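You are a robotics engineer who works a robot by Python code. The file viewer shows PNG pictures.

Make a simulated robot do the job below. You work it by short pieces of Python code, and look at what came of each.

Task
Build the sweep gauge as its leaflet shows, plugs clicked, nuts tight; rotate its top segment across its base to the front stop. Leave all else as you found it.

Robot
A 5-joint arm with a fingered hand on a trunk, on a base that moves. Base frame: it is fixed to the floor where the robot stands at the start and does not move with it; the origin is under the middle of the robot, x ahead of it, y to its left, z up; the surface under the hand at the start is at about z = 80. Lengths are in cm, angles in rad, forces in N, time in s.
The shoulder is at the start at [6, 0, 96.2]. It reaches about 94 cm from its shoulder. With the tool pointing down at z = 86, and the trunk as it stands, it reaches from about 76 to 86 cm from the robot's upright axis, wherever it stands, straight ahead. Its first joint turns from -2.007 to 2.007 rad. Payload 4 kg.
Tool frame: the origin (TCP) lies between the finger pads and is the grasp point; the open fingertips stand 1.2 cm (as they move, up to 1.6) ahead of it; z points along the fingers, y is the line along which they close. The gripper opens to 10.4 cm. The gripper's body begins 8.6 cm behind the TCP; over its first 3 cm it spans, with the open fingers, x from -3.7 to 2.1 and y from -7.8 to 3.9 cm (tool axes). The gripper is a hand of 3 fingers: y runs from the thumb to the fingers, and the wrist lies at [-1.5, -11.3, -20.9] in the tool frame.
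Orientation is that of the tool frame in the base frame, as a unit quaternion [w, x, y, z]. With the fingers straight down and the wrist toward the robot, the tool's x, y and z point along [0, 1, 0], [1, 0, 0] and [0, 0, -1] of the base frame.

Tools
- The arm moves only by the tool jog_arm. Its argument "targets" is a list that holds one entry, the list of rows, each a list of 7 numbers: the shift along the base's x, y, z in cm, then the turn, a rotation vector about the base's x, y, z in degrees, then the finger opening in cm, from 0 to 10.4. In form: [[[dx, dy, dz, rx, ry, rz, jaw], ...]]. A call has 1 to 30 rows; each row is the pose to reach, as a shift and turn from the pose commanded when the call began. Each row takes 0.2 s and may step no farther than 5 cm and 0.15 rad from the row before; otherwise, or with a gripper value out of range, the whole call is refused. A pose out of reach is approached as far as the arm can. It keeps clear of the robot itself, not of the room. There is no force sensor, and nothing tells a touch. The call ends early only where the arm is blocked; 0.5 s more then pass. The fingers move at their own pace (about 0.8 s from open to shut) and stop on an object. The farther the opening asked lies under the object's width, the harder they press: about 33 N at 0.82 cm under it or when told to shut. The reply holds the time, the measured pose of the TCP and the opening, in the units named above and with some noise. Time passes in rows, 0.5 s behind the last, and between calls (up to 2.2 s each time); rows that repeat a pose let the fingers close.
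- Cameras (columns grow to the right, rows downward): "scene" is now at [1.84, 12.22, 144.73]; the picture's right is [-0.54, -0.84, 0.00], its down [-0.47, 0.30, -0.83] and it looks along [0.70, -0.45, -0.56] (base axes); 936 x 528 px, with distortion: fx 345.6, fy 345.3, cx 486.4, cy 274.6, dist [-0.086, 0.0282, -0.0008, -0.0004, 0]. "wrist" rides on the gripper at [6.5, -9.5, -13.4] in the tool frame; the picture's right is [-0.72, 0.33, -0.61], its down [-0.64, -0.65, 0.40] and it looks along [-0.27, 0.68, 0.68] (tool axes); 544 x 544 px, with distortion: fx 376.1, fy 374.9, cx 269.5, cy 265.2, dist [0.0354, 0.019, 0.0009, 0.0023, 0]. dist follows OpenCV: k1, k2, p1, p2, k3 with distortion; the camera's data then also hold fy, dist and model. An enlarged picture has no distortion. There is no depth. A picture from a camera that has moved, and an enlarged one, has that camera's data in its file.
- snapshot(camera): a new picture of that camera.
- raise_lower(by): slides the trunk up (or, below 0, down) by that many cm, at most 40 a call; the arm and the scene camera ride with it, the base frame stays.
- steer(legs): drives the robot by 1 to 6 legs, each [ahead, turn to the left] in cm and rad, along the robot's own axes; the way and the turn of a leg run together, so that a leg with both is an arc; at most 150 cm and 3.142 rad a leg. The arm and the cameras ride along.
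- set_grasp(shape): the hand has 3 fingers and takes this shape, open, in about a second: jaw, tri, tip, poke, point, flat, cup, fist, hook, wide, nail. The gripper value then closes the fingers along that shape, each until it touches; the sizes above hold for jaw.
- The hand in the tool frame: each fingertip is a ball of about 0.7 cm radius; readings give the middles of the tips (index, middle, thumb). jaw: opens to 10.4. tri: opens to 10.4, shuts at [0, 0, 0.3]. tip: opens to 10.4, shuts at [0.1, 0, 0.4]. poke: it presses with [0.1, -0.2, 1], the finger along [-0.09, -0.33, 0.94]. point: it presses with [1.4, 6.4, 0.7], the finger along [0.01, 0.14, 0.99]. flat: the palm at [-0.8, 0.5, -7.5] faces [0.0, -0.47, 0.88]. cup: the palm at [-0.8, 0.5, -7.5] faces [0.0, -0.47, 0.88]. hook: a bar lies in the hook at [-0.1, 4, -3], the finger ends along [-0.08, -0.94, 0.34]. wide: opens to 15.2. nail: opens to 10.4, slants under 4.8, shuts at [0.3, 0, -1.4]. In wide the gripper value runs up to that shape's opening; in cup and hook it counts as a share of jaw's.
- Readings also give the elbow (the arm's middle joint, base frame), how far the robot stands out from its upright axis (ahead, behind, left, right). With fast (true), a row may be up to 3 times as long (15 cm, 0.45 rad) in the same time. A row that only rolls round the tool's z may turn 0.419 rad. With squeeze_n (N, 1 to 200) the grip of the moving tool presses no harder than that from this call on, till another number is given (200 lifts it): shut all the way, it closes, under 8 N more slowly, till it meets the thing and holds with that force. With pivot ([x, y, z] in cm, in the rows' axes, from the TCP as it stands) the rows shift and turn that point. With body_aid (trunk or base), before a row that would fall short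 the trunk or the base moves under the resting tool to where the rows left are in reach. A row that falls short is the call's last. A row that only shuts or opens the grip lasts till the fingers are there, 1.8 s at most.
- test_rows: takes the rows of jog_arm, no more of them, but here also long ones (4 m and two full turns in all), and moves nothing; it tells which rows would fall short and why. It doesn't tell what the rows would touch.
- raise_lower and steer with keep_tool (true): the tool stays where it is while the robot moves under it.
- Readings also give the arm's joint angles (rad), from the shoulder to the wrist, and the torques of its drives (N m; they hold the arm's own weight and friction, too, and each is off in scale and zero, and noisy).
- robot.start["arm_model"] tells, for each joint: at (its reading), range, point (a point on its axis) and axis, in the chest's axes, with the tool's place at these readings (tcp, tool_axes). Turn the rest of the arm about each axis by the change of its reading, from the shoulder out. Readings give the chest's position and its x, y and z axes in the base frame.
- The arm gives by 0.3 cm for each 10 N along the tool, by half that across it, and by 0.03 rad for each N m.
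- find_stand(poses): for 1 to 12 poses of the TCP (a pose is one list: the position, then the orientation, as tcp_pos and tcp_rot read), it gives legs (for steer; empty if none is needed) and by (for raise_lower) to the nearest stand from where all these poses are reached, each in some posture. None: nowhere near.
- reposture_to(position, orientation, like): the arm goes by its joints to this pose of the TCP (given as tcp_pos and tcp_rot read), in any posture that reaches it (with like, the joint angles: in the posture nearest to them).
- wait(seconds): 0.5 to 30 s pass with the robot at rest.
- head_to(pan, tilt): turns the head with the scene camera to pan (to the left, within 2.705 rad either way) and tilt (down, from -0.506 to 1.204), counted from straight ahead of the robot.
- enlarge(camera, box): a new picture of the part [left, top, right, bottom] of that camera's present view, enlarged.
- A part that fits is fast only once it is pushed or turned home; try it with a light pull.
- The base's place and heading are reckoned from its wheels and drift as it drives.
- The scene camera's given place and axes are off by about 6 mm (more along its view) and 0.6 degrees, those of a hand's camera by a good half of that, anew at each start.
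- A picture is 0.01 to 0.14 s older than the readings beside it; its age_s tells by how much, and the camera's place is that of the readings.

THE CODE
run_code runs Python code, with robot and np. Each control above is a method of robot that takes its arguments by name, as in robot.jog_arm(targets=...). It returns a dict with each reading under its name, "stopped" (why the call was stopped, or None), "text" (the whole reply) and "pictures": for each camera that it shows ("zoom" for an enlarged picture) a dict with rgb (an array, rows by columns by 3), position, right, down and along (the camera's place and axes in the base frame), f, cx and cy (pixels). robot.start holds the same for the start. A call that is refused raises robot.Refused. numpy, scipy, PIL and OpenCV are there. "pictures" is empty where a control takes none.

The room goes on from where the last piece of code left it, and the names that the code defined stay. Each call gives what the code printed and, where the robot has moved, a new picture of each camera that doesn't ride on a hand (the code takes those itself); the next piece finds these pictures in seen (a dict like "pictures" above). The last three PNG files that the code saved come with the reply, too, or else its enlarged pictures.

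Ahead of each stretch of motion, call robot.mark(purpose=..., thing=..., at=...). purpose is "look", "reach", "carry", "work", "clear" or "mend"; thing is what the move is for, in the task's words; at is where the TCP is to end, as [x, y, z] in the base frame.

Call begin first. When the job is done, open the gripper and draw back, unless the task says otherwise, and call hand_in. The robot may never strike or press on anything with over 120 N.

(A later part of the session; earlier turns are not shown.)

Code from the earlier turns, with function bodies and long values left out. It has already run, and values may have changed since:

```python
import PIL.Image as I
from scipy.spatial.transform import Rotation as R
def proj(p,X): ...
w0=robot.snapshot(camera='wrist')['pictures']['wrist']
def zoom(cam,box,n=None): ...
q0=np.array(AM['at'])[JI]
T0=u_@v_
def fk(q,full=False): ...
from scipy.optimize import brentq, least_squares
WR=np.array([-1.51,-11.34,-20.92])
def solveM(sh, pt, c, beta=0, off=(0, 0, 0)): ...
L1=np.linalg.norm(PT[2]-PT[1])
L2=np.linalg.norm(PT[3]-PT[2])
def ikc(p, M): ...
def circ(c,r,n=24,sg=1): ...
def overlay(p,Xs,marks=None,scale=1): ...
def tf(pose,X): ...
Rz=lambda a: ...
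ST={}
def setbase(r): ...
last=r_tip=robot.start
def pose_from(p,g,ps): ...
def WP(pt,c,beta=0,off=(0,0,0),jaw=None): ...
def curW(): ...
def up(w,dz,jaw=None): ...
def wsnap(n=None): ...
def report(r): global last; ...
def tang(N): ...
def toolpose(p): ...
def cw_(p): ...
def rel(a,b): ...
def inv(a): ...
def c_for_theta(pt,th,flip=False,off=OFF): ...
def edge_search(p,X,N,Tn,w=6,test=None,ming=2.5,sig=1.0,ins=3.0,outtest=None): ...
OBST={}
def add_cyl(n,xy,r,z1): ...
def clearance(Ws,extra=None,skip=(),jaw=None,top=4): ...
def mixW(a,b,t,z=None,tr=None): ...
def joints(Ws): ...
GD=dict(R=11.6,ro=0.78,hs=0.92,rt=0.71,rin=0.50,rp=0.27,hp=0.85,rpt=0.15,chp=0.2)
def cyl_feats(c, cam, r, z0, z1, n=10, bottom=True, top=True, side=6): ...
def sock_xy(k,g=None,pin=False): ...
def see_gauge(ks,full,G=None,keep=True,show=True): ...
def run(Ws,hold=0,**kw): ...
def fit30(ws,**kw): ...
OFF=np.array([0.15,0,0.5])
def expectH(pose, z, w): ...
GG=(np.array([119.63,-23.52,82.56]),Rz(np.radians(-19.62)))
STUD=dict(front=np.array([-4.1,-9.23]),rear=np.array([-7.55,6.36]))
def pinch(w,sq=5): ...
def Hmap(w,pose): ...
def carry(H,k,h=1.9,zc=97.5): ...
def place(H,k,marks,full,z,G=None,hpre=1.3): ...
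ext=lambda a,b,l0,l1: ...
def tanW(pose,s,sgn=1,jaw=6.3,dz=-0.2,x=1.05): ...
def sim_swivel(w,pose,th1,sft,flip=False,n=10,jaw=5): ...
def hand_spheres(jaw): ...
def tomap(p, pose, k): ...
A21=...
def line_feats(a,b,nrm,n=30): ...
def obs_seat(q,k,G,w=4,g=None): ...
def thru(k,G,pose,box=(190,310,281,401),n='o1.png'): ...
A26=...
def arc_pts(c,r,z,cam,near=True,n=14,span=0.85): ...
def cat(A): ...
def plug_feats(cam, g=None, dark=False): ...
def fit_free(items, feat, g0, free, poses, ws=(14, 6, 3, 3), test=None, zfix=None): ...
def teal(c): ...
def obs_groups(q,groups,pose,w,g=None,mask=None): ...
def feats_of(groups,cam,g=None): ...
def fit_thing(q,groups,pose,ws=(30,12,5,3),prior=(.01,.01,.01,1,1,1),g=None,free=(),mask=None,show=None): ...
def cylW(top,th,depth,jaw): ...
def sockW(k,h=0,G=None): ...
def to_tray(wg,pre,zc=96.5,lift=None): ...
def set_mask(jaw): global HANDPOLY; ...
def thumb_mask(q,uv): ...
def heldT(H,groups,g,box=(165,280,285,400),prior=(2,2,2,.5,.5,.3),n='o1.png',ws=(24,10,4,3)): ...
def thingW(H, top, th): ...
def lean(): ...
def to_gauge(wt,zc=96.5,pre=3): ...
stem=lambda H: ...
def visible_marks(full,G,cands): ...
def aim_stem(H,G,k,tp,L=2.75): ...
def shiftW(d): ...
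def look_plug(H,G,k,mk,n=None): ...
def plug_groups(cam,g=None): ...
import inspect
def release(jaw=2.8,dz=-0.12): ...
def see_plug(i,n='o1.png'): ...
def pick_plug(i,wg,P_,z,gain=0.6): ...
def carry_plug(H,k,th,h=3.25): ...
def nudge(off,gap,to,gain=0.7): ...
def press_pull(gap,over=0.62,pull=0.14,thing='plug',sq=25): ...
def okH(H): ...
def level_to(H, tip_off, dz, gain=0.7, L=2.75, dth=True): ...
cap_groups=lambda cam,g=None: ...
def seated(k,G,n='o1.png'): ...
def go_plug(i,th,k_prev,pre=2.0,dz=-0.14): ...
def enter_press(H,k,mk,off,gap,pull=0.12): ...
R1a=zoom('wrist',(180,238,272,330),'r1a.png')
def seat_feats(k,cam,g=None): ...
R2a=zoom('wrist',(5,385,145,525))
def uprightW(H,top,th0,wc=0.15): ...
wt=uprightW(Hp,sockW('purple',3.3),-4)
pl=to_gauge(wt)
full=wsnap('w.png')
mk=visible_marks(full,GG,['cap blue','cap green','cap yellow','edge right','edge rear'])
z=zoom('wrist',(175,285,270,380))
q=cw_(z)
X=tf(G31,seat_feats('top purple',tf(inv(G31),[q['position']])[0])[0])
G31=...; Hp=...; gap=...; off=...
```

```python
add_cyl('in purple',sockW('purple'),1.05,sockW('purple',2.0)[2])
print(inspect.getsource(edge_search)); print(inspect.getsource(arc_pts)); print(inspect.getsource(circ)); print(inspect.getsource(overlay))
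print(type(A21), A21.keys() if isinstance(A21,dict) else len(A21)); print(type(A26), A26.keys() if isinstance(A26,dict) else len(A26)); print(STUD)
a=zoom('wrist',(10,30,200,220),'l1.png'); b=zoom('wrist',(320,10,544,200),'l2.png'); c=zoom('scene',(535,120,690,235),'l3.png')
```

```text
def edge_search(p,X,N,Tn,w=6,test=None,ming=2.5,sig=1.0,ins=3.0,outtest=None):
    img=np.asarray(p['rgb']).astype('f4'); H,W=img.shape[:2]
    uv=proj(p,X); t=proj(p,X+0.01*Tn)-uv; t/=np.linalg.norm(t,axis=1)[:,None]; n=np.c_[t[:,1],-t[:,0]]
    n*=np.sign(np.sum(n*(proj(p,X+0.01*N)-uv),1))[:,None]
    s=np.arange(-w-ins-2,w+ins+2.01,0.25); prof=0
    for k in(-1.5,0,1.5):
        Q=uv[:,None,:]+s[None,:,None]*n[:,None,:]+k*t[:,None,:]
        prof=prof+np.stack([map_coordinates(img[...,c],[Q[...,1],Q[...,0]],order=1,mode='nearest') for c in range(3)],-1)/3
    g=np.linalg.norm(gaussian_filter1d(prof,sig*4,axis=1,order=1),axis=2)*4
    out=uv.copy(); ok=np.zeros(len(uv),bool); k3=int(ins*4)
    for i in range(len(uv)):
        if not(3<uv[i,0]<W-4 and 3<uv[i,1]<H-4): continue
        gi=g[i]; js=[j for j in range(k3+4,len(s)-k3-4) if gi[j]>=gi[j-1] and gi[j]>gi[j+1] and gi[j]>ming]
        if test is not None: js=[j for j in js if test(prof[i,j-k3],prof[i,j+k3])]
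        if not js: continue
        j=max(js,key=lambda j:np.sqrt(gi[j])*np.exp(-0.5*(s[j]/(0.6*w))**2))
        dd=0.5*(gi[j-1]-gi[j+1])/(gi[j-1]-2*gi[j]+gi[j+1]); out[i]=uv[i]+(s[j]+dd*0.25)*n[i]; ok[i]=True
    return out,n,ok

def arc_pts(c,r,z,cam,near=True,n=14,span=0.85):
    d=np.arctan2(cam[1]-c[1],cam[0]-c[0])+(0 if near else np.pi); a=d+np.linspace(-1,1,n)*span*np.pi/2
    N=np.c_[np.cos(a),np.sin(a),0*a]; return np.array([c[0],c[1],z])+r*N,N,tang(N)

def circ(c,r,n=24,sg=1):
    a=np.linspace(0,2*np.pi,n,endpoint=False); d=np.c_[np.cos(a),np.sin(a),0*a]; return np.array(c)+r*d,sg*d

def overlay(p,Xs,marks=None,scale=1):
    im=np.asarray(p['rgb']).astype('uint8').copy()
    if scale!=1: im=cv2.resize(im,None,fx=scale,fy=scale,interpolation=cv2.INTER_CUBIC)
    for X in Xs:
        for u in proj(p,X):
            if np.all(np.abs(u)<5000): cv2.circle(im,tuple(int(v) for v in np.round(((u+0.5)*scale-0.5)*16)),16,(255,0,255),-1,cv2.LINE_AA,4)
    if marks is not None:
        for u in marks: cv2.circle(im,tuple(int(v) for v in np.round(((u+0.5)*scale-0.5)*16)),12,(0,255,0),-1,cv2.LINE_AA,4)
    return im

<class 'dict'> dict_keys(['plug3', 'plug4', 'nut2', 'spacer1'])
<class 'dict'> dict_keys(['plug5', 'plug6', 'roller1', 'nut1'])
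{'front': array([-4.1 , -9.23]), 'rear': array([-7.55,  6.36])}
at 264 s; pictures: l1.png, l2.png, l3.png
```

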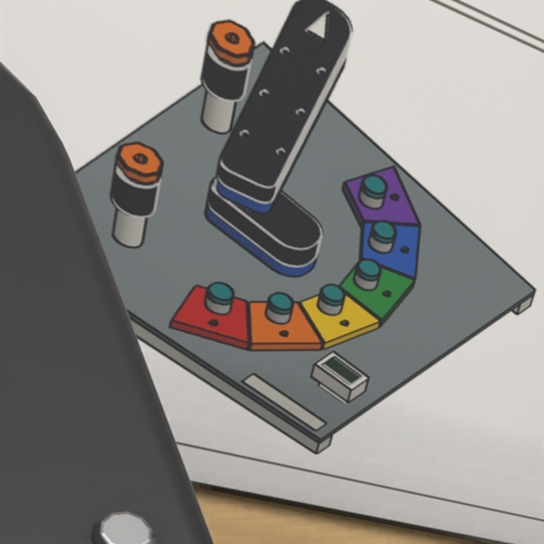

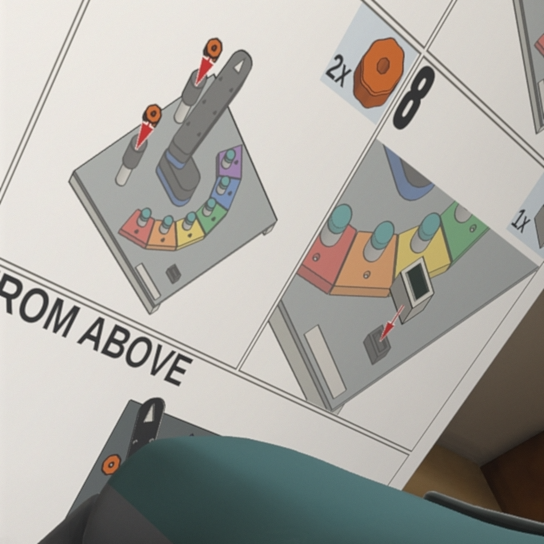

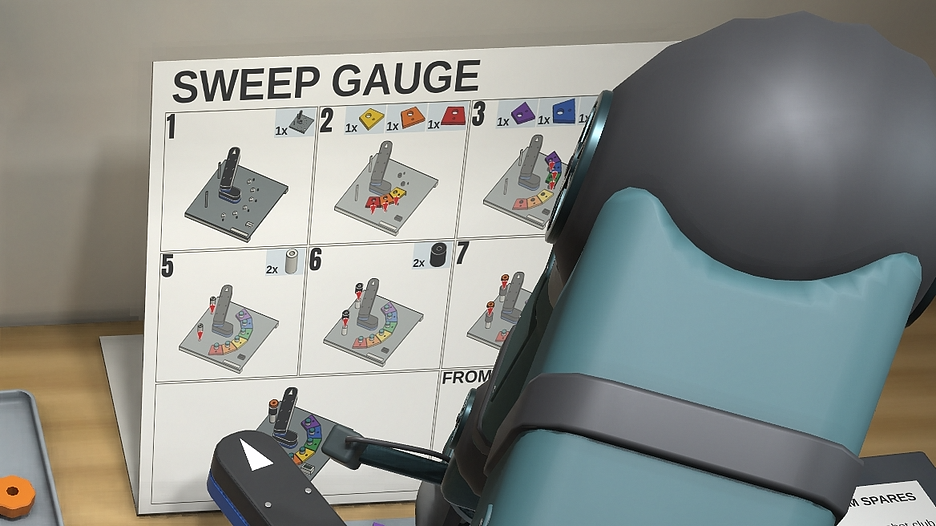

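```python
def ring_groups(cam,g):
    c=(0,0); r,h,ch=g['r'],g['h'],g['ch']; T_=lambda a,b:True
    X,N=circ((0,0,0),g['rh'],20,-1)
    return [(arc_pts(c,r-ch,0,cam,near=False,n=22,span=0.8),T_),
            (cyl_feats(c,cam,r,-h+ch,-ch,side=12,bottom=False,top=False),T_),
            (arc_pts(c,r,-h+ch,cam,n=18,span=0.8),T_),
            (arc_pts(c,r-ch,0,cam,n=18,span=0.8),T_),
            ((X,N,tang(N)),T_)]
RG=dict(r=1.65,h=3.7,ch=0.06,rh=0.54); SG=dict(r=1.05,h=4.2,ch=0.06,rh=0.54)
nomask=lambda q,uv:np.zeros(len(uv),bool)
print(type(A21['spacer1']),A21['spacer1'].keys())
ims=[]
for q,P0,g in ((cw_(R1a),(98.19,0.37,84.1),RG),(cw_(R2a),(69.46,-3.4,84.1),RG),(A26['roller1'],(98.19,0.37,84.1),RG),(A21['spacer1'],(85.31,16.71,84.55),SG)):
    P_,gg=fit_thing(q,ring_groups,(np.array(P0),np.eye(3)),g=g,free=('r','h','rh'),ws=(30,16,8,4,3),prior=(.01,.01,.01,1,1,.05),mask=nomask)
    print(P_[0],{k:round(v,3) for k,v in gg.items()},fit_thing.info[:2],'bottom',P_[0][2]-gg['h']); ims.append(fit_thing.im)
I.fromarray(np.vstack([np.hstack(ims[:2]),np.hstack(ims[2:])])).save('o1.png')
```

```text
<class 'dict'> dict_keys(['position', 'right', 'down', 'along', 'f', 'cx', 'cy', 'age_s', 'rgb'])
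[98.28  0.36 84.09] {'r': np.float64(1.587), 'h': np.float64(3.828), 'ch': 0.06, 'rh': np.float64(0.422)} (np.float64(0.3451147183675911), 97) bottom 80.264710427342
[69.4  -3.35 84.09] {'r': np.float64(1.602), 'h': np.float64(3.851), 'ch': 0.06, 'rh': np.float64(0.49)} (np.float64(0.47895884389323257), 102) bottom 80.23925397544727
[98.2   0.3  84.09] {'r': np.float64(1.638), 'h': np.float64(3.673), 'ch': 0.06, 'rh': np.float64(0.451)} (np.float64(0.37081865089983906), 94) bottom 80.42139625499252
[85.29 16.75 84.55] {'r': np.float64(1.178), 'h': np.float64(4.438), 'ch': 0.06, 'rh': np.float64(0.457)} (np.float64(0.39734475674876785), 85) bottom 80.11261063360998
at 264 s; pictures: o1.png
```

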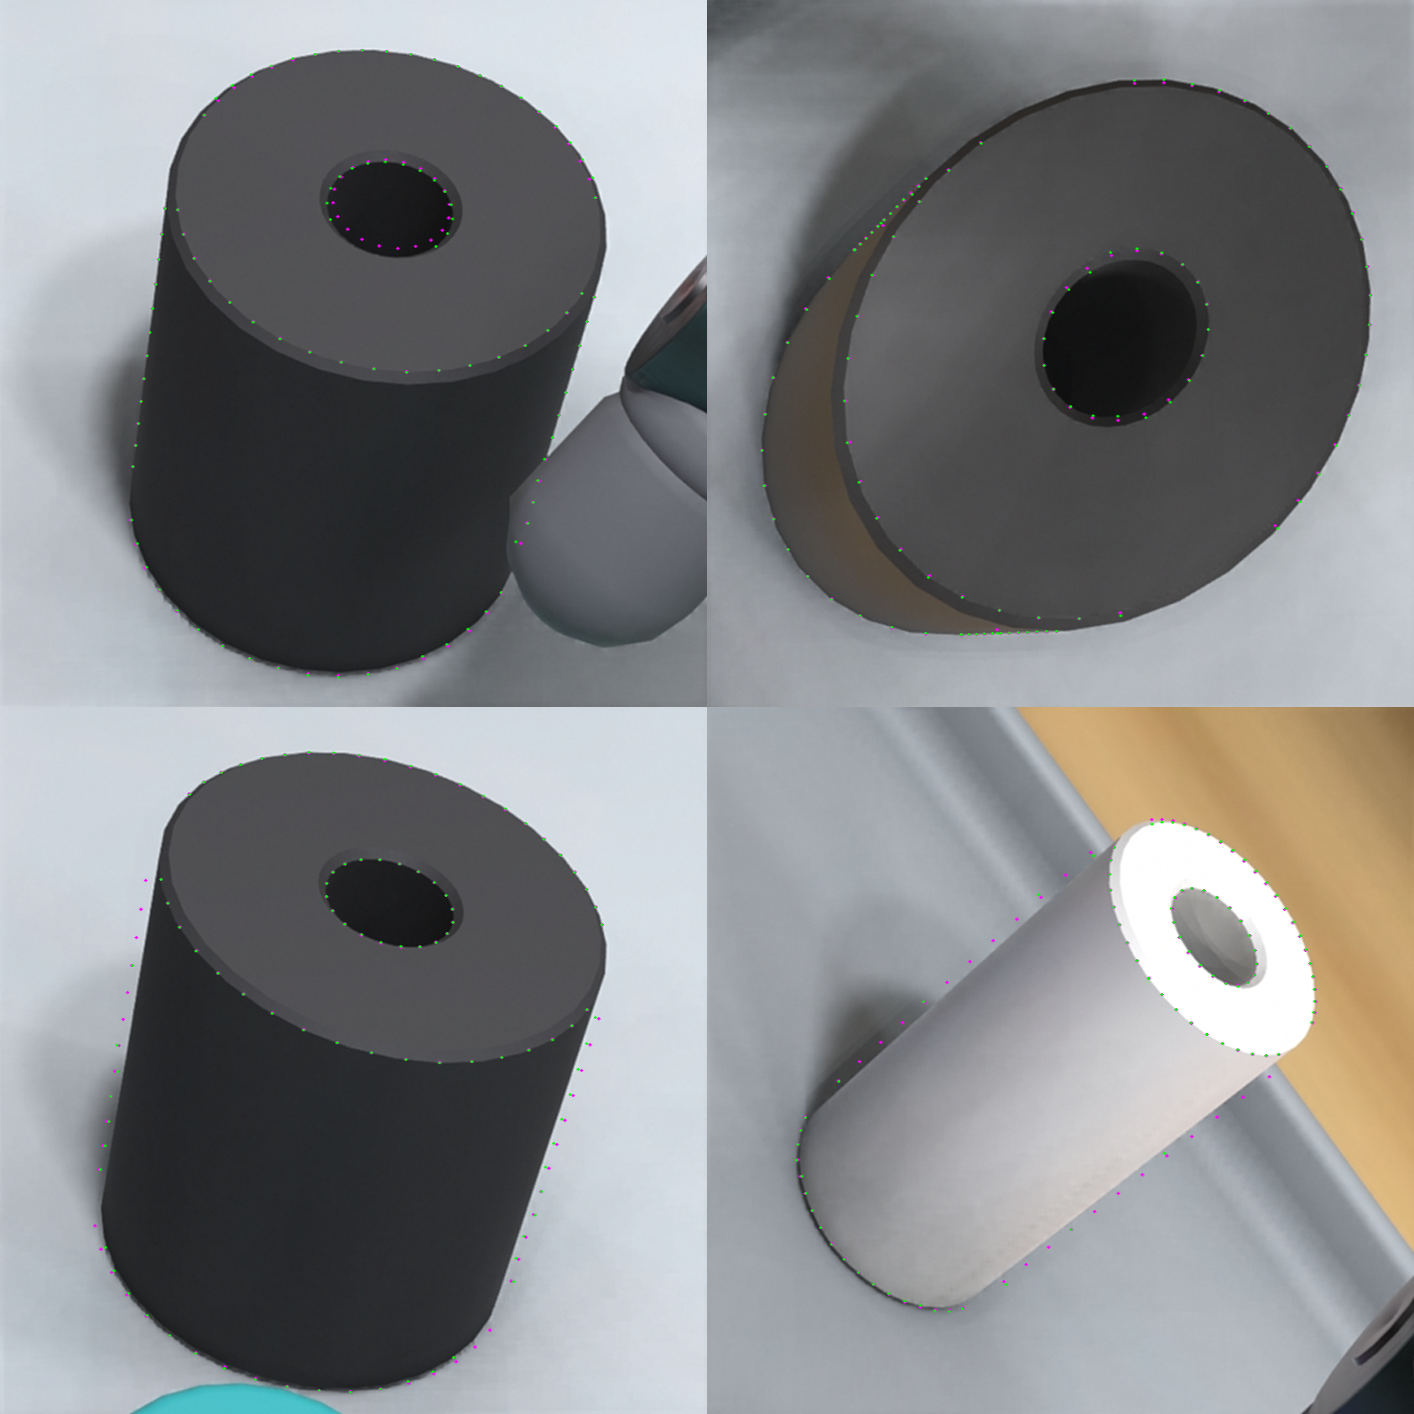

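```python
def ring_groups(cam,g):
    c=(0,0); r,h,ch=g['r'],g['h'],g['ch']; T_=g.get('test') or (lambda a,b:np.abs(a-b).max()>7); Z=np.array([0,0,1.])
    d=np.arctan2(cam[1],cam[0]); al=np.arccos(min(.99,r/np.hypot(cam[0],cam[1])))
    def arc(a0,a1,n):
        a=d+np.linspace(a0,a1,n); return np.c_[np.cos(a),np.sin(a),0*a]
    N=arc(al+.1,2*np.pi-al-.1,26); A=r*N-ch*Z; B=(r-ch)*N; vis=np.sum((cam-A)*(N+Z),1)>0; top=(np.where(vis[:,None],A,B),N,tang(N))
    N=arc(-al+.12,al-.12,20); A=r*N-(h-ch)*Z; B=(r-ch)*N-h*Z; vis=np.sum((cam-A)*(N-Z),1)>0; bot=(np.where(vis[:,None],B,A),N,tang(N))
    N=arc(0,2*np.pi*19/20,20); A=g['rh']*N-ch*Z; B=(g['rh']+ch)*N; vis=np.sum((cam-A)*(-N+Z),1)>0; hole=(np.where(vis[:,None],A,B),-N,tang(N))
    return [(top,T_),(cyl_feats(c,cam,r,-h+ch,-ch,side=12,bottom=False,top=False),T_),(bot,T_),(hole,lambda a,b:a.mean()>b.mean()+6)]
RG=dict(r=1.59,h=3.8,ch=0.06,rh=0.44); SG=dict(r=1.08,h=4.2,ch=0.06,rh=0.44)
ims=[]
for q,P0,g in ((cw_(R1a),(98.28,0.36,84.1),RG),(cw_(R2a),(69.4,-3.35,84.1),RG),(A26['roller1'],(98.19,0.3,84.1),RG),(A21['spacer1'],(85.29,16.75,84.55),SG)):
    P_,gg=fit_thing(q,ring_groups,(np.array(P0),np.eye(3)),g=g,free=('r','h','rh'),ws=(16,8,4,3),prior=(.01,.01,.01,1,1,.02),mask=nomask)
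    print(P_[0],{k:round(v,3) for k,v in gg.items()},fit_thing.info[:2],'bottom',P_[0][2]-gg['h']); ims.append(fit_thing.im)
I.fromarray(np.vstack([np.hstack(ims[:2]),np.hstack(ims[2:])])).save('o1.png')
```

```text
[98.27  0.35 84.1 ] {'r': np.float64(1.583), 'h': np.float64(3.835), 'ch': 0.06, 'rh': np.float64(0.455)} (np.float64(0.1908866544224235), 90) bottom 80.26524966597401
[69.38 -3.37 84.1 ] {'r': np.float64(1.583), 'h': np.float64(3.747), 'ch': 0.06, 'rh': np.float64(0.454)} (np.float64(0.27781662901014786), 89) bottom 80.35259707312906
[98.22  0.36 84.1 ] {'r': np.float64(1.582), 'h': np.float64(3.83), 'ch': 0.06, 'rh': np.float64(0.454)} (np.float64(0.10269990946712304), 90) bottom 80.2702955516899
[85.31 16.83 84.55] {'r': np.float64(1.117), 'h': np.float64(4.477), 'ch': 0.06, 'rh': np.float64(0.463)} (np.float64(0.14431282483876187), 86) bottom 80.0727796839715
at 264 s; pictures: o1.png
```

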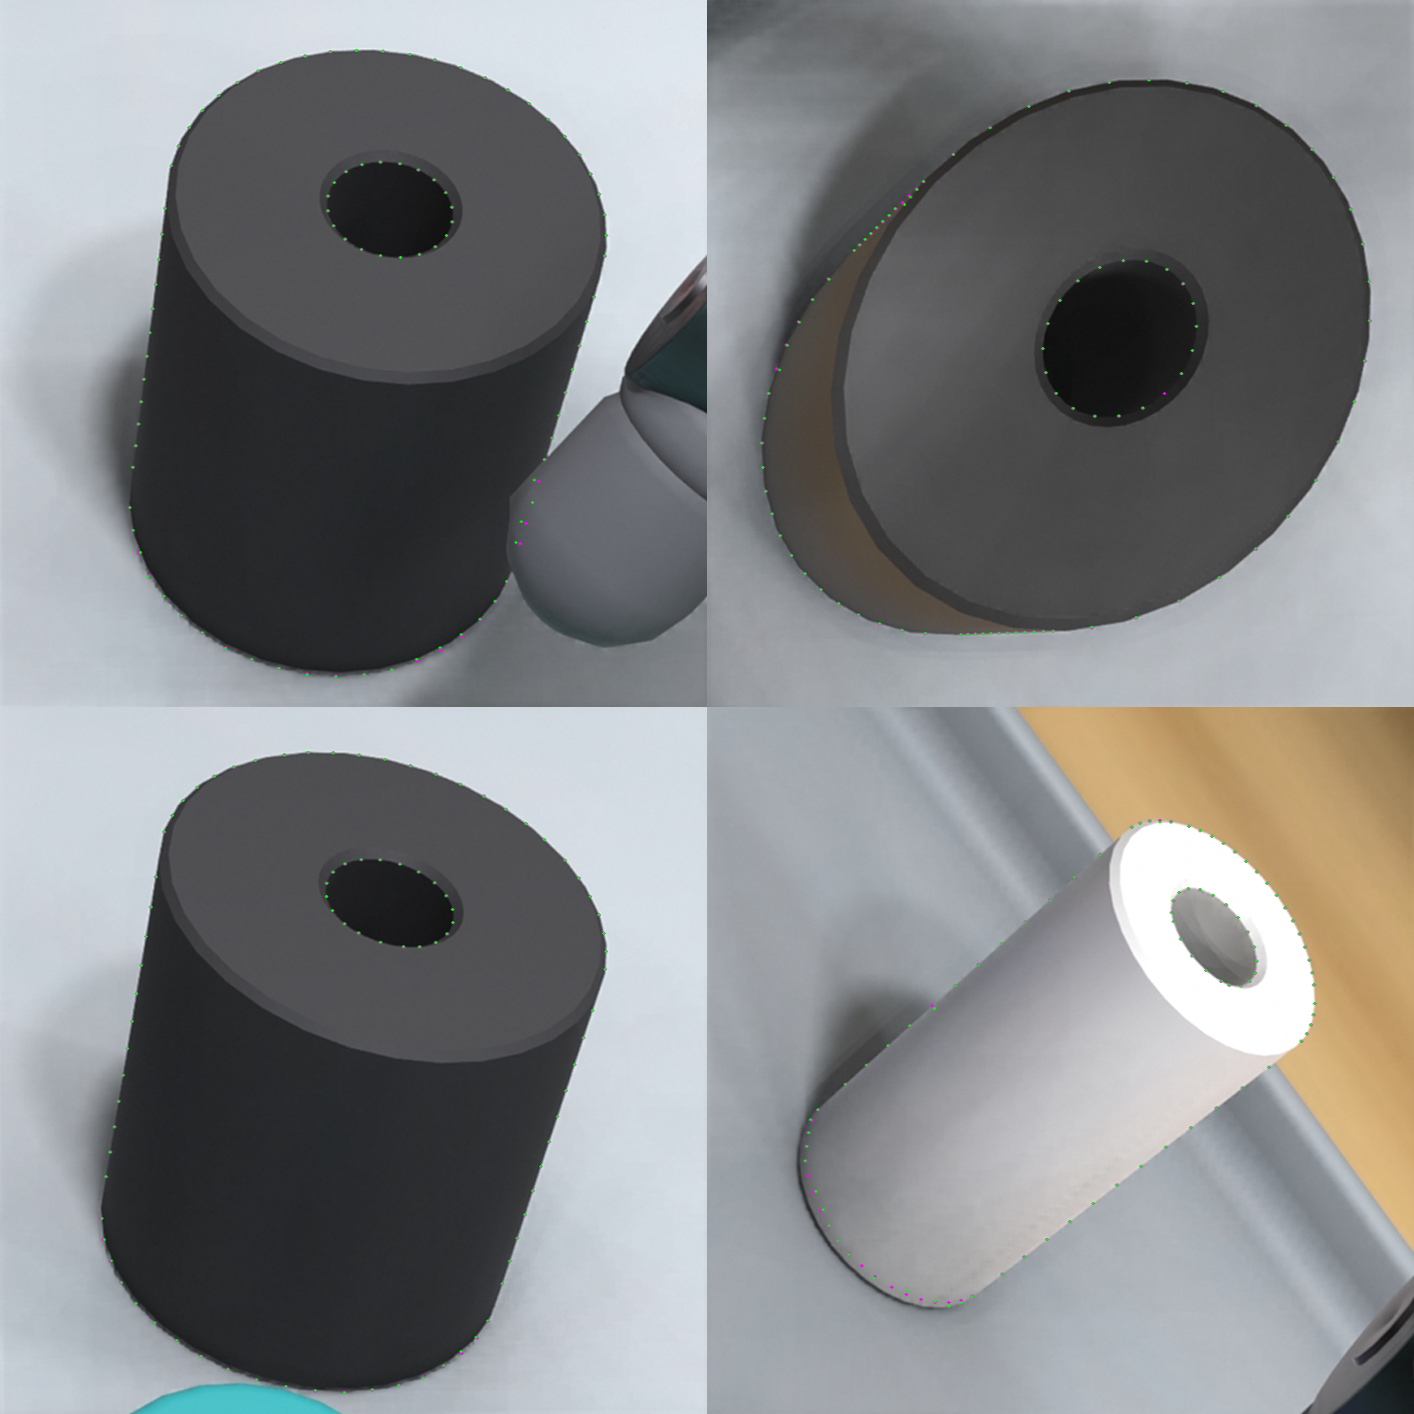

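```python
q=A21['spacer1']; cp=np.array(q['position']); s=(cp[2]-80.37)/(cp[2]-(84.55-4.56)); top=cp+s*(P_[0]-cp); print(s,top,1.117*s,4.56*s)
RG=dict(r=1.58,h=3.78,ch=0.06,rh=0.45); SG=dict(r=1.09,h=4.45,ch=0.06,rh=0.45)
SP={1:top.copy(),2:np.array([78.07,-4.54,top[2]])}; RO={1:np.array([98.22,0.36,84.15]),2:np.array([69.4,-3.37,84.15])}
def studW(k,h=0,G=None): return tf(G or GG,[[*STUD[k],h]])[0]
print(OBST['top'],OBST['studR'])
sh0=ST['sh'].copy(); o0=ST['o'].copy()
ST['sh']=sh0+[0,0,16]; ST['o']=o0+[0,0,16]
def Dof(w): M=pose_from(w[:3],w[3],w[4]); return np.linalg.norm(w[:3]+M@WR-ST['sh'])
for nm,top_,th in (('sp1',SP[1],27),('sp2',SP[2],-14),('rear hi',studW('rear',16),27),('rear lo',studW('rear',4.45),27),('front hi',studW('front',16),-14),('front lo',studW('front',4.45),-14),('ro1',RO[1],0),('ro2',RO[2],0),('nutF+',studW('front',9.4),36),('nutF-',studW('front',9.4),-40)):
    w=cylW(top_,th,0.8,3.0); print(nm,'D %.1f'%Dof(w),'c %.0f'%np.degrees(np.arctan2(*pose_from(w[:3],w[3],w[4])[[1,0],1])),end=' ')
    try: print(joints([w]),end=' ')
    except Exception as e: print(e,end=' ')
    clearance([w],top=3,skip=('studR','studF','spacer1','spacer2'))
ST['sh']=sh0; ST['o']=o0
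```

```text
0.9788262534489497 [85.21 16.41 84.83] 1.0933489251024768 4.46344771572721
('c', array([119.63, -24.02]), array([119.66,  -7.22]), 2.3, np.float64(90.06)) ('c', array([114.65, -14.99]), array([114.65, -14.99]), 0.4, np.float64(91.61))
sp1 D 66.3 c 122 'tuple' object has no attribute 'copy' clear: [('rimB', (3.7, 0, 5)), ('nut2', (7.8, 0, 1)), ('rimL', (8.8, 0, 7))]
sp2 D 49.0 c 77 'tuple' object has no attribute 'copy' clear: [('rimF', (2.8, 0, 0)), ('display', (5.1, 0, 0)), ('nut2', (5.4, 0, 6))]
rear hi D 40.2 c 88 'tuple' object has no attribute 'copy' clear: [('top', (7.4, 0, 0)), ('lower', (12.0, 0, 0)), ('leaf1', (13.2, 0, 7))]
rear lo D 45.4 c 88 'tuple' object has no attribute 'copy' clear: [('top', (1.8, 0, 5)), ('lower', (4.5, 0, 1)), ('rimR', (8.6, 0, 6))]
front hi D 28.4 c 23 'tuple' object has no attribute 'copy' clear: [('top', (8.6, 0, 5)), ('lower', (12.1, 0, 5)), ('in red', (13.3, 0, 5))]
front lo D 35.2 c 23 'tuple' object has no attribute 'copy' clear: [('top', (3.0, 0, 7)), ('lower', (4.4, 0, 7)), ('in red', (5.4, 0, 7))]
ro1 D 55.0 c 76 'tuple' object has no attribute 'copy' clear: [('roller1', (-0.2, 0, 0)), ('nut1', (6.3, 0, 6)), ('display', (9.0, 0, 1))]
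ro2 D 52.7 c 105 'tuple' object has no attribute 'copy' clear: [('roller2', (-0.3, 0, 0)), ('rimF', (1.7, 0, 0)), ('rimL', (2.8, 0, 5))]
nutF+ D 31.1 c 86 'tuple' object has no attribute 'copy' clear: [('top', (5.1, 0, 5)), ('lower', (7.0, 0, 5)), ('in red', (8.8, 0, 0))]
nutF- D 31.4 c -1 'tuple' object has no attribute 'copy' clear: [('top', (5.4, 0, 5)), ('lower', (7.3, 0, 5)), ('in red', (7.3, 0, 6))]
at 264 s; pictures: none, as the robot has not moved
```

```python
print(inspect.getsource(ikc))
import traceback
try: joints([curW()])
except Exception: traceback.print_exc()
print(robot.start['arm_model'])
```

```text
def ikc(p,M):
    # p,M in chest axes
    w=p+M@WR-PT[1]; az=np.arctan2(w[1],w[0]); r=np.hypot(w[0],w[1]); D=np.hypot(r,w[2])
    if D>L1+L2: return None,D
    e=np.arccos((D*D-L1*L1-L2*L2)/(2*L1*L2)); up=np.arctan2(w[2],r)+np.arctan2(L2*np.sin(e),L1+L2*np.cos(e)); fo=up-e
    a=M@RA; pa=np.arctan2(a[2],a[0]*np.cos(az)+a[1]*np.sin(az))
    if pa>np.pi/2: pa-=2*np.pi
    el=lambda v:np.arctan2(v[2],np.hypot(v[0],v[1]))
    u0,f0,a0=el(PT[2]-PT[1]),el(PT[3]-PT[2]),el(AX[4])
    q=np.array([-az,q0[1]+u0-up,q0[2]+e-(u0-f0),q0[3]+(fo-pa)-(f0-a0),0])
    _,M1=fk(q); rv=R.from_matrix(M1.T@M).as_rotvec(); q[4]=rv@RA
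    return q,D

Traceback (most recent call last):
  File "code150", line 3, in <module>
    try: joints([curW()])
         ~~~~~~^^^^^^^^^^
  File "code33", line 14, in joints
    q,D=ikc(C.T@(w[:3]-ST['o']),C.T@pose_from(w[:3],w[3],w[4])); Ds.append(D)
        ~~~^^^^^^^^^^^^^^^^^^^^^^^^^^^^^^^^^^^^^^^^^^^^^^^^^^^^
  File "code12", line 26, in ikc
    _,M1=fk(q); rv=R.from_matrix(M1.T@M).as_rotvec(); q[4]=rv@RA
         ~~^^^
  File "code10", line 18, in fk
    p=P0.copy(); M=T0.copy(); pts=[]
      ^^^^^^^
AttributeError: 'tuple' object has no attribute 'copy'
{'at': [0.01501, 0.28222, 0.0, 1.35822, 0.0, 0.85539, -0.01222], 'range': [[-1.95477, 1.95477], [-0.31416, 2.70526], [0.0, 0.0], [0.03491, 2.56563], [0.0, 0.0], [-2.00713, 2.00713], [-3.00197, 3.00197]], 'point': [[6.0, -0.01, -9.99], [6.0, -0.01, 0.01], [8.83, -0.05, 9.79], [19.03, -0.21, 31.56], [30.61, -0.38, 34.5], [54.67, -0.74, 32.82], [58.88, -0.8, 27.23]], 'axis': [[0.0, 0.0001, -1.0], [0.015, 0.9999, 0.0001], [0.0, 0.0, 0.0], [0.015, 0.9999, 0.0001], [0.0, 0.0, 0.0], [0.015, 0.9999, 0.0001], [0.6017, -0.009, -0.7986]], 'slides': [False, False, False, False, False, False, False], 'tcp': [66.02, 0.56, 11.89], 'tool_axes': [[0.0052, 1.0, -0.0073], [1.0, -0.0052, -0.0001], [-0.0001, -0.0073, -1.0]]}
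at 264 s; pictures: none, as the robot has not moved
```

```python
P0=np.array(robot.start['arm_model']['tcp'],float)
joints([curW()]); print(last['joint angles'] if 'joint angles' in last else [k for k in last])
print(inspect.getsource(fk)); print(type(w0),type(T0),type(q0),type(L1),type(L2))
ST['sh']=sh0+[0,0,16]; ST['o']=o0+[0,0,16]
for nm,top_,th in (('sp1',SP[1],27),('sp2',SP[2],-14),('rear hi',studW('rear',16),27),('rear lo',studW('rear',4.45),27),('front hi',studW('front',16),-14),('front lo',studW('front',4.45),-14),('ro1',RO[1],0),('ro2',RO[2],0),('nutF+',studW('front',9.4),36),('nutF-',studW('front',9.4),-40)):
    w=cylW(top_,th,0.8,3.0); print(nm,end=' '); joints([w])
ST['sh']=sh0; ST['o']=o0
```

```text
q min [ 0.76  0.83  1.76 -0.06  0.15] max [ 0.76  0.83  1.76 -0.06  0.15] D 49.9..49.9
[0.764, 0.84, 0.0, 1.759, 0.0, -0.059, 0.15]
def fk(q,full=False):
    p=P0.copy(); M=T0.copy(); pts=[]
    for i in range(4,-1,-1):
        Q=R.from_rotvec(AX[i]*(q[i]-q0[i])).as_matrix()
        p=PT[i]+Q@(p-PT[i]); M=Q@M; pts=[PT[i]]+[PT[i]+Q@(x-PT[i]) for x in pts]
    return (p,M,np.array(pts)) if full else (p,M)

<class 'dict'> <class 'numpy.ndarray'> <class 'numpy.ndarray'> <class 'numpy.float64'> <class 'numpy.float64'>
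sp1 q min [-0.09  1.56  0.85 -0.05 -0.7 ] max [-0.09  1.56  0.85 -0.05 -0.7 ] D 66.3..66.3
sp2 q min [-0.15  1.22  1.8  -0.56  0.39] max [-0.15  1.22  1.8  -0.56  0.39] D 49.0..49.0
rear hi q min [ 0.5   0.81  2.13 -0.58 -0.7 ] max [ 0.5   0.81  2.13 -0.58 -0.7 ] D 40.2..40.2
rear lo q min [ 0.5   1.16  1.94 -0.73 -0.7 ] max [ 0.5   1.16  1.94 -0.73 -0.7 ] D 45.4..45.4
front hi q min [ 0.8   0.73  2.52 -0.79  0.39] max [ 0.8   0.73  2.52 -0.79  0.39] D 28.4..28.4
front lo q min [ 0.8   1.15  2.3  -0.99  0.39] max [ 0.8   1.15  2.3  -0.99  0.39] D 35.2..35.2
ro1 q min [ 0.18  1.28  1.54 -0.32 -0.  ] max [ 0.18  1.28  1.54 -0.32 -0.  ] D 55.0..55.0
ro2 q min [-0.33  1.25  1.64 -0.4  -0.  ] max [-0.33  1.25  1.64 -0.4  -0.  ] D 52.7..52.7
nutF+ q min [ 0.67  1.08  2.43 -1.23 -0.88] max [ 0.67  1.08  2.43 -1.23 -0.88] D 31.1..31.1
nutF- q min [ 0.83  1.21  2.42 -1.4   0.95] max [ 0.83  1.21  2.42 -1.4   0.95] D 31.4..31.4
at 264 s; pictures: none, as the robot has not moved
```

```python
a=release(2.8,dz=-0.2)
robot.mark(purpose='clear',thing='plug',at=[float(a[0]),float(a[1]),float(a[2]+17)])
run([a])
z_before=ST['o'][2]
r=robot.raise_lower(by=17)
setbase(r); ST['p']=ST['p']+[0,0,ST['o'][2]-z_before]; report(r); print(ST['o'],ST['h'])
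full=wsnap('w.png')
```

```text
t 264.5 tcp [128.52 -15.68  85.39] err [0.09 0.17 0.1 ] rot err deg [ 0.07  0.   -0.31] grip 1.81 tips [[0.15, 1.58, 0.42], [-0.86, -0.25, -5.88], [-0.08, -1.9, 0.36]] tq [0.07, -27.45, -0.23, -3.21, -0.04, -0.57, 0.04] stopped None
t 267.2 tcp [128.64 -15.72 102.22] err [0.21 0.13 0.  ] rot err deg [ 0.07  0.   -0.31] grip 2.89 tips [[0.02, 2.11, 0.39], [-0.79, -0.4, -4.75], [-0.06, -2.2, 0.25]] tq [-0.26, -28.22, -0.19, -3.12, -0.02, -0.55, -0.01] stopped None
[ 85.32 -63.89 132.01] 1.507853528798813
at 267 s; pictures: scene, w.png
```

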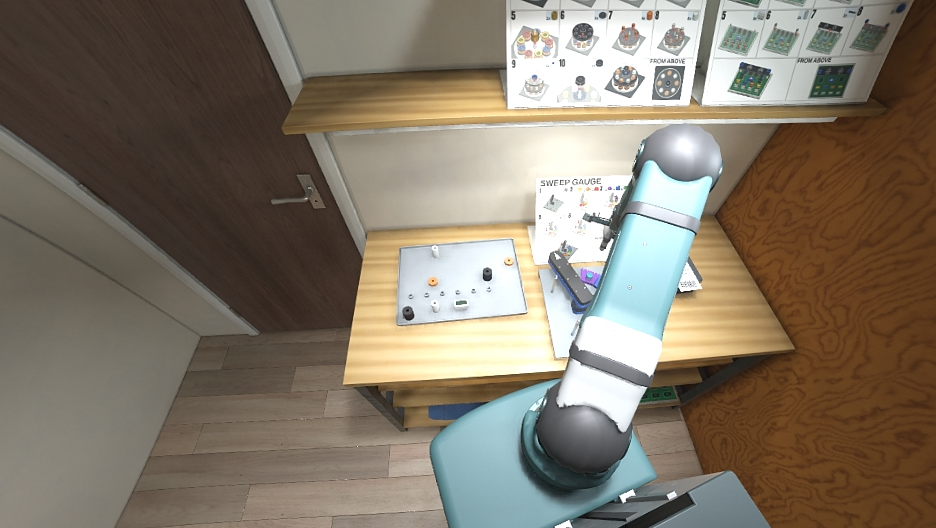

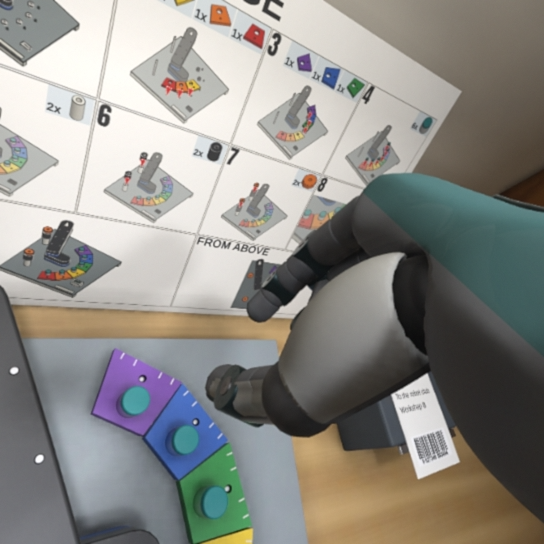

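```python
dz_=132.08-ST['o'][2]; ST['p'][2]+=dz_; ST['o']=np.array([85.38,-63.89,132.08]); ST['sh']=ST['o']+Rz(ST['h'])@[6,-0.01,0]
add_cyl('spacer1',SP[1],1.1,SP[1][2]); add_cyl('spacer2',SP[2],1.1,SP[2][2])
wg=cylW(SP[1],27,0.9,3.3); wa=curW(); wt=up(wg,2.3)
via=mixW(wa,wt,0.55,99,0.6); via[:2]+=[-1.5,-4.5]
pl,fast=fit30([via,mixW(wa,wt,0.97,93,1),wt],vend=0.6); clearance(pl,skip=('spacer1',)); joints(pl); print(len(pl),fast)
robot.mark(purpose='reach',thing='spacer',at=[float(x) for x in wg[:3]])
r=run(pl)
def see_ring(top,g,n='o1.png',half=70):
    full=wsnap('w.png'); q=cw_(full); uv=proj(q,np.array([top-[0,0,g['h']/2]]))[0]
    z=zoom('wrist',(uv[0]-half,uv[1]-half,uv[0]+half,uv[1]+half)); tp=toolpose(z); e=tp[0]-ST['p']
    P_,_=fit_thing(cw_(z),ring_groups,(top+[0,0,e[2]],np.eye(3)),g=g,ws=(24,10,4,3),prior=(.2,.2,.01,.5,.5,.12),show=n,mask=thumb_mask)
    print('ring',P_[0],'vs',P_[0]-top,'tool err',e,'rel',P_[0]-top-e,fit_thing.info[:2]); return P_,z
set_mask(3.3)
Ps,zs=see_ring(SP[1],SG)
```

```text
clear: [('rimB', (5.3, 17, 5)), ('studR', (8.3, 3, 0)), ('leaf1', (8.9, 5, 5)), ('nut2', (9.0, 17, 1))]
q min [-0.09  0.83  0.89 -0.3  -0.7 ] max [ 0.73  1.52  1.89 -0.05  0.11] D 46.7..65.8
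18 False
t 271.2 tcp [85.3  16.52 86.7 ] err [ 0.24  0.05 -0.05] rot err deg [ 0.11 -0.14  0.19] grip 3.18 tips [[0.02, 2.33, 0.36], [-0.88, -0.43, -4.83], [-0.03, -2.41, 0.29]] tq [-0.56, -34.59, -0.09, -4.01, -0.02, -0.75, 0.06] stopped None
ring [85.24 16.41 84.83] vs [ 0.03 -0.   -0.  ] tool err [ 0.   -0.03 -0.06] rel [0.02 0.03 0.06] (np.float64(0.16809312535556886), 90)
at 271 s; pictures: scene, w.png, o1.png
```

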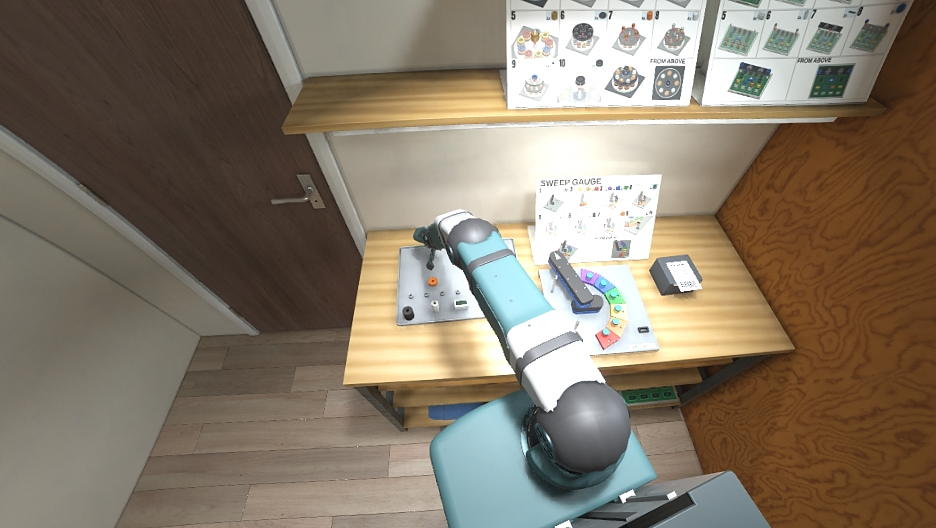

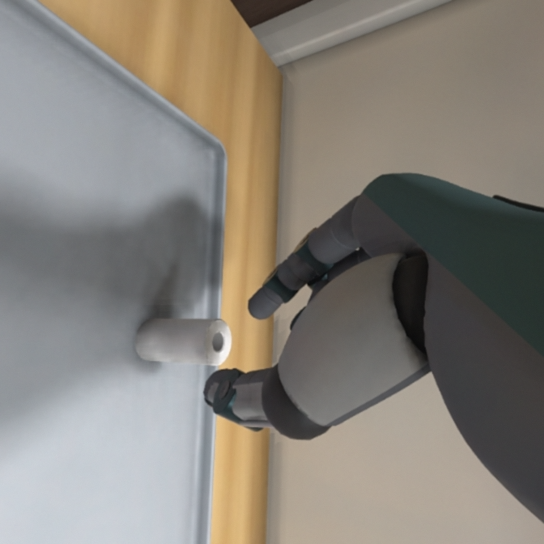

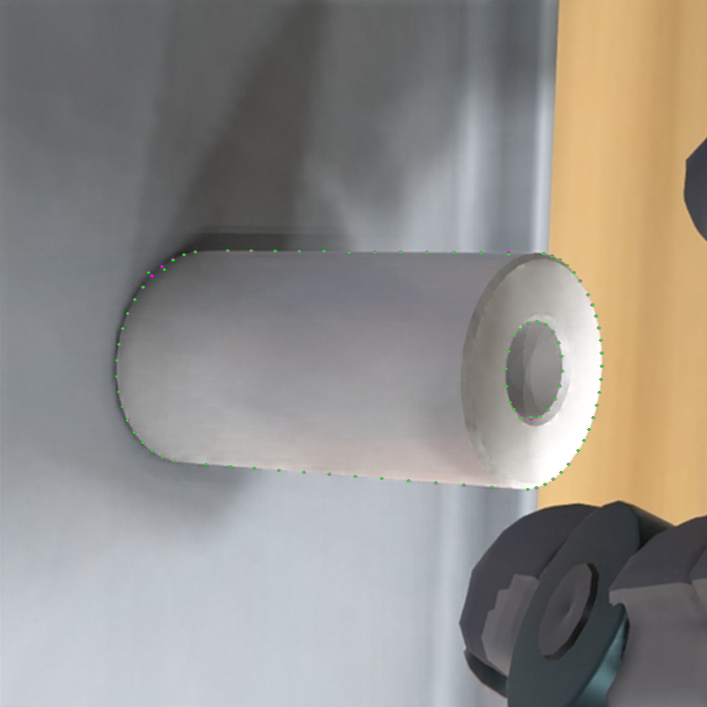

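```python
def pick_ring(top,g,wg,P_,z,gain=0.7,sq=10,box=(135,265,285,415)):
    d=P_[0]-top-(toolpose(z)[0]-ST['p']); w=wg.copy(); w[:2]+=gain*d[:2]
    He=expectH(P_,z,w); pinch(w,sq=sq); set_mask(2*g['r']); H,P2_,z2=heldT(He,ring_groups,g,box=box,n='o1.png'); return H
Hs=pick_ring(SP[1],SG,wg,Ps,zs)
```

```text
t 273.7 tcp [85.23 16.5  84.39] err [ 0.15  0.01 -0.06] rot err deg [ 0.17 -0.24  0.09] grip 1.88 tips [[0.09, 1.36, 0.36], [-0.86, -0.32, -5.35], [0.03, -1.71, 0.29]] tq [-0.39, -33.89, -0.23, -4.31, -0.04, -0.68, -0.01] stopped None
thing [85.2  16.28 84.84] axis [0.08 0.92] in tool [-0.21 -0.21 -0.41] e 0.12 n 74 sd [0.18 0.09] [0.01 0.02 0.01]
at 274 s; pictures: scene, o1.png
```

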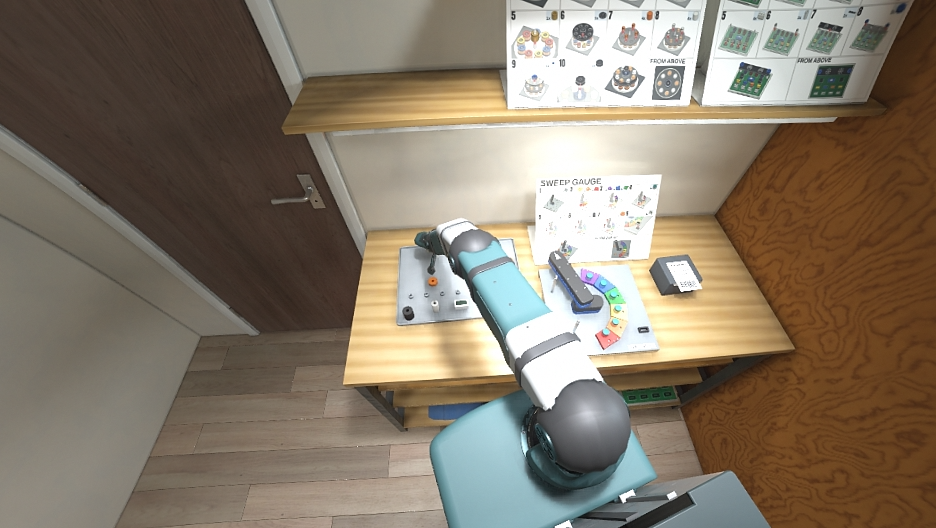

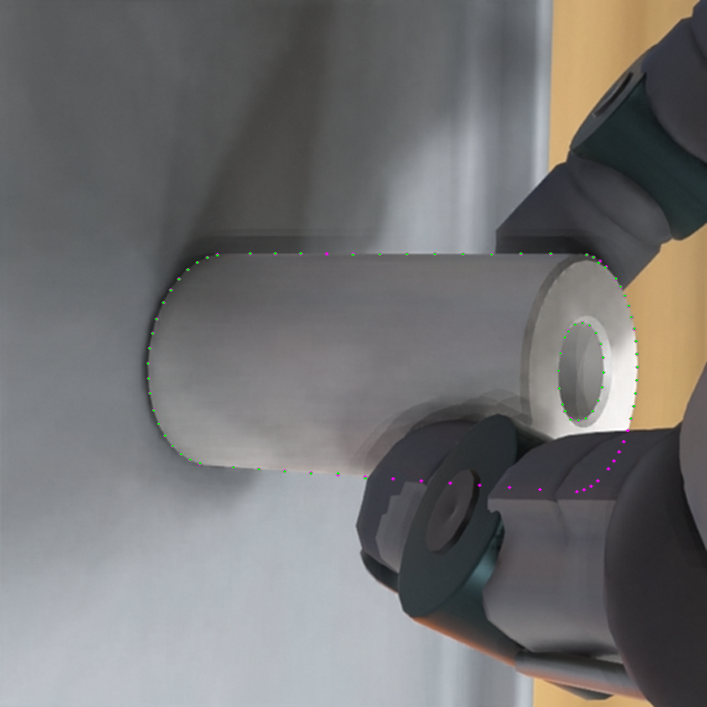

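```python
OBST.pop('spacer1',None)
def body_pts(H,g): return tf(H,[[g['r']*np.cos(a),g['r']*np.sin(a),-g['h']] for a in np.arange(0,6.2,np.pi/3)])
def carry_ring(H,g,k,th,thing,above=1.5,zc=None):
    wt=uprightW(H,studW(k,9.05+above+g['h']),th); wa=curW(); zc=zc or wt[2]+2.0
    robot.mark(purpose='carry',thing=thing,at=[float(x) for x in wt[:3]])
    pl,fast=fit30([mixW(wa,wt,0,wa[2]+7,0.0),mixW(wa,wt,0.25,zc-1,0.45),mixW(wa,wt,0.97,zc+0.6,1),wt],vend=0.5)
    clearance(pl[2:],extra=body_pts(H,g),jaw=2*g['r']); joints(pl); print(len(pl),fast); return pl
pl=carry_ring(Hs,SG,'rear',27,'spacer')
r=run(pl); full=wsnap('w.png'); Hs,Pq,z=heldT(Hs,ring_groups,SG,box=(105,245,285,425),n='o1.png',ws=(16,8,4,3))
```

```text
dc,beta [ 0.22 -0.76] res [ 0.   -0.    0.03]
clear: [('studR', (1.7, 13, 17)), ('top', (3.5, 13, 18)), ('lower', (9.3, 13, 17)), ('rimB', (9.9, 0, 18))]
q min [-0.09  0.83  0.88 -0.65 -0.71] max [ 0.51  1.53  2.12 -0.05 -0.7 ] D 40.5..66.0
16 False
t 277.3 tcp [114.75 -14.81  97.07] err [ 0.09 -0.03 -0.03] rot err deg [-0.1  -0.17  0.03] grip 1.63 tips [[0.04, 1.36, 0.41], [-0.81, -0.22, -5.85], [0.11, -1.59, 0.31]] tq [-0.08, -24.79, -0.18, -1.5, -0.05, -0.74, -0.04] stopped None
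thing [114.61 -14.86  97.58] axis [-0.48 -0.15] in tool [-0.2  -0.15 -0.39] e 0.15 n 73 sd [0.16 0.18] [0.02 0.02 0.02]
at 277 s; pictures: scene, w.png, o1.png
```

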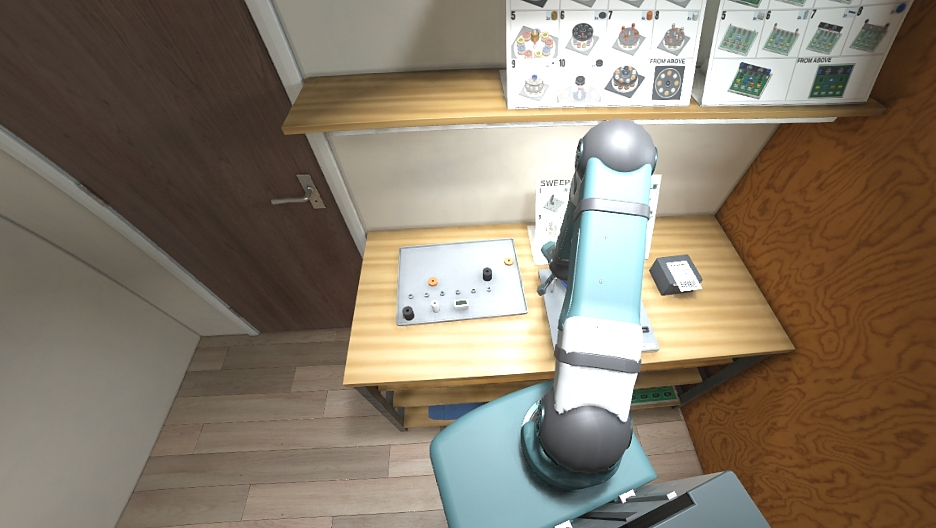

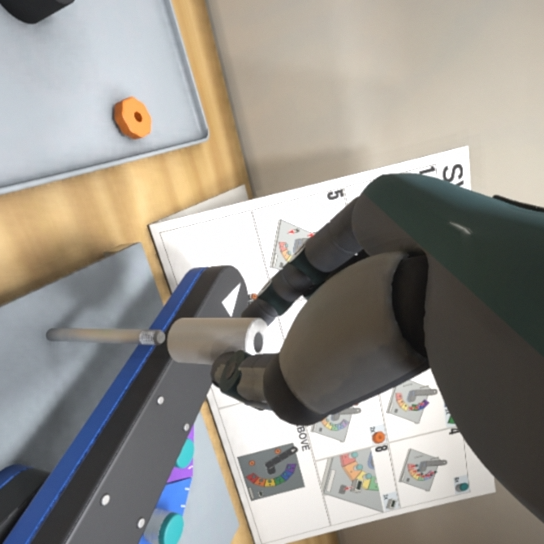

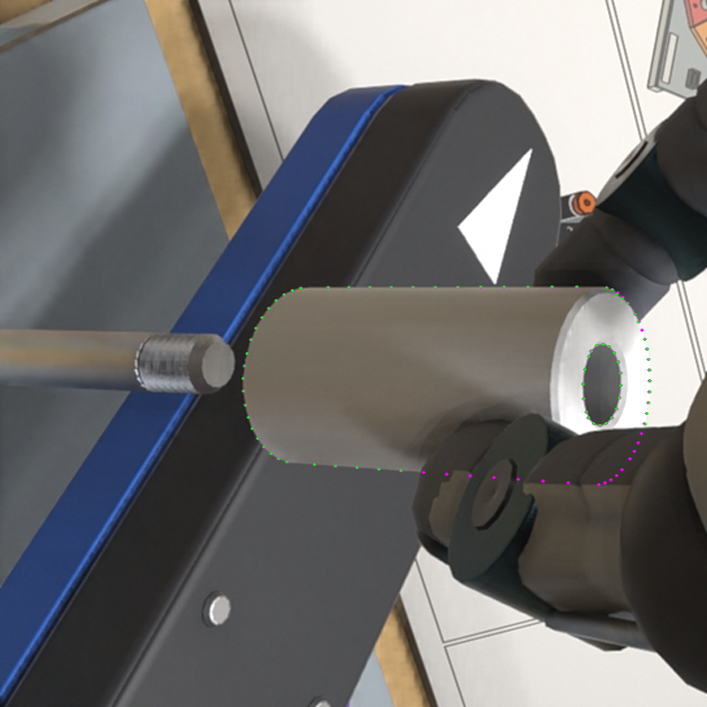

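```python
STG=dict(r=0.39,h=9.05,rt=0.27,ch=0.15,ht=1.25)
def stud_groups_part(part):
    def G_(cam,g):
        T_=lambda a,b:np.abs(a-b).max()>8; c=(0,0); out=[]
        if 'top' in part:
            X,N=circ((0,0,g['h']),g['rt'],20,1); out.append(((X,N,tang(N)),T_))
            out.append((cyl_feats(c,cam,g['r'],g['h']-3.0,g['h']-0.25,side=12,bottom=False,top=False),T_))
        if 'base' in part:
            out.append((cyl_feats(c,cam,g['r'],0.2,4.0,side=14,bottom=False,top=False),T_)); out.append((arc_pts(c,g['r'],0,cam,n=10,span=0.8),T_))
        return out
    return G_
def fit_multi(items,pose,g,ws=(14,6,3,3),prior=(.01,.01,.01,1,1,1),free=(),show=None):
    g=dict(g); x=np.r_[np.zeros(6),[g[k] for k in free]]
    mk_=lambda x:((pose[0]+x[3:6],R.from_rotvec(np.radians(x[:3])).as_matrix()@pose[1]),{**g,**dict(zip(free,x[6:]))})
    for w in ws:
        Pp,gg=mk_(x); O=[obs_groups(q,gr,Pp,w,gg,m) for q,gr,m in items]
        def f(x):
            Pp,gg=mk_(x); return np.concatenate([np.sum((proj(q,tf(Pp,feats_of(gr,cam,gg)[ok]))-uv[ok])*n[ok],1)/0.8 for (q,gr,m),(cam,(ok,uv,n)) in zip(items,O) if ok.any()]+[x[:6]/np.array(prior)])
        s=least_squares(f,x,loss='cauchy',f_scale=max(1.0,w/4)); x=s.x
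    Pp,gg=mk_(x); sd=np.sqrt(np.diag(np.linalg.inv(s.jac.T@s.jac+1e-9*np.eye(len(x))))); fit_multi.info=(round(float(np.median(np.abs(s.fun[:-6]))*.8),2),[int(o[1][0].sum()) for o in O],sd.round(3))
    if show: I.fromarray(np.hstack([overlay(q,[tf(Pp,feats_of(gr,cam,gg))],uv[ok],1.3) for (q,gr,m),(cam,(ok,uv,n)) in zip(items,O)])).save(show)
    return Pp,gg
def crop_at(X,half=46,full=None):
    uv=proj(cw_(full or wsnap()),np.array([X],float))[0]; uv=np.clip(uv,half,544-half); return zoom('wrist',(uv[0]-half,uv[1]-half,uv[0]+half,uv[1]+half))
full=wsnap(); zt=crop_at(studW('rear',8.3),full=full); zb=crop_at(studW('rear',2),full=full); RS1=(zt,zb)
mk=visible_marks(full,GG,['cap purple','cap blue','cap green','edge rear','edge right']); print(mk)
G32=see_gauge(['cap blue','edge rear'],full,GG,keep=False,show=False)
it=[(cw_(zt),stud_groups_part('top'),nomask),(cw_(zb),stud_groups_part('base'),nomask)]
S1,gg=fit_multi(it,(studW('rear',0,G32),G32[1]),STG,prior=(.1,.1,.01,1,1,.01),free=('r','h','rt'),show='o1.png')
print(S1[0],'in gauge',rel(G32,S1)[0],gg,fit_multi.info)
bot=tf(Pq,[[0,0,-SG['h']]])[0]; print('bottom - stud top',bot-tf(S1,[[0,0,gg['h']]])[0])
```

```text
['cap purple', 'cap blue', 'edge rear']
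gauge [119.44 -23.43  82.77] [ -0.02  -0.01 -19.59] e 0.08 n [10, 28] sd [0.196, 0.175, 0.173, 0.182, 0.055, 0.162]
[114.63 -14.77  82.76] in gauge [-7.43  6.54  0.  ] {'r': np.float64(0.3939836817145658), 'h': np.float64(8.925040684752787), 'rt': np.float64(0.2952335029227571), 'ch': 0.15, 'ht': 1.25} (0.12, [43, 38], array([0.08, 0.11, 0.01, 0.01, 0.01, 0.01, 0.  , 0.02, 0.  ]))
bottom - stud top [ 0.02 -0.09  1.44]
at 277 s; pictures: o1.png
```

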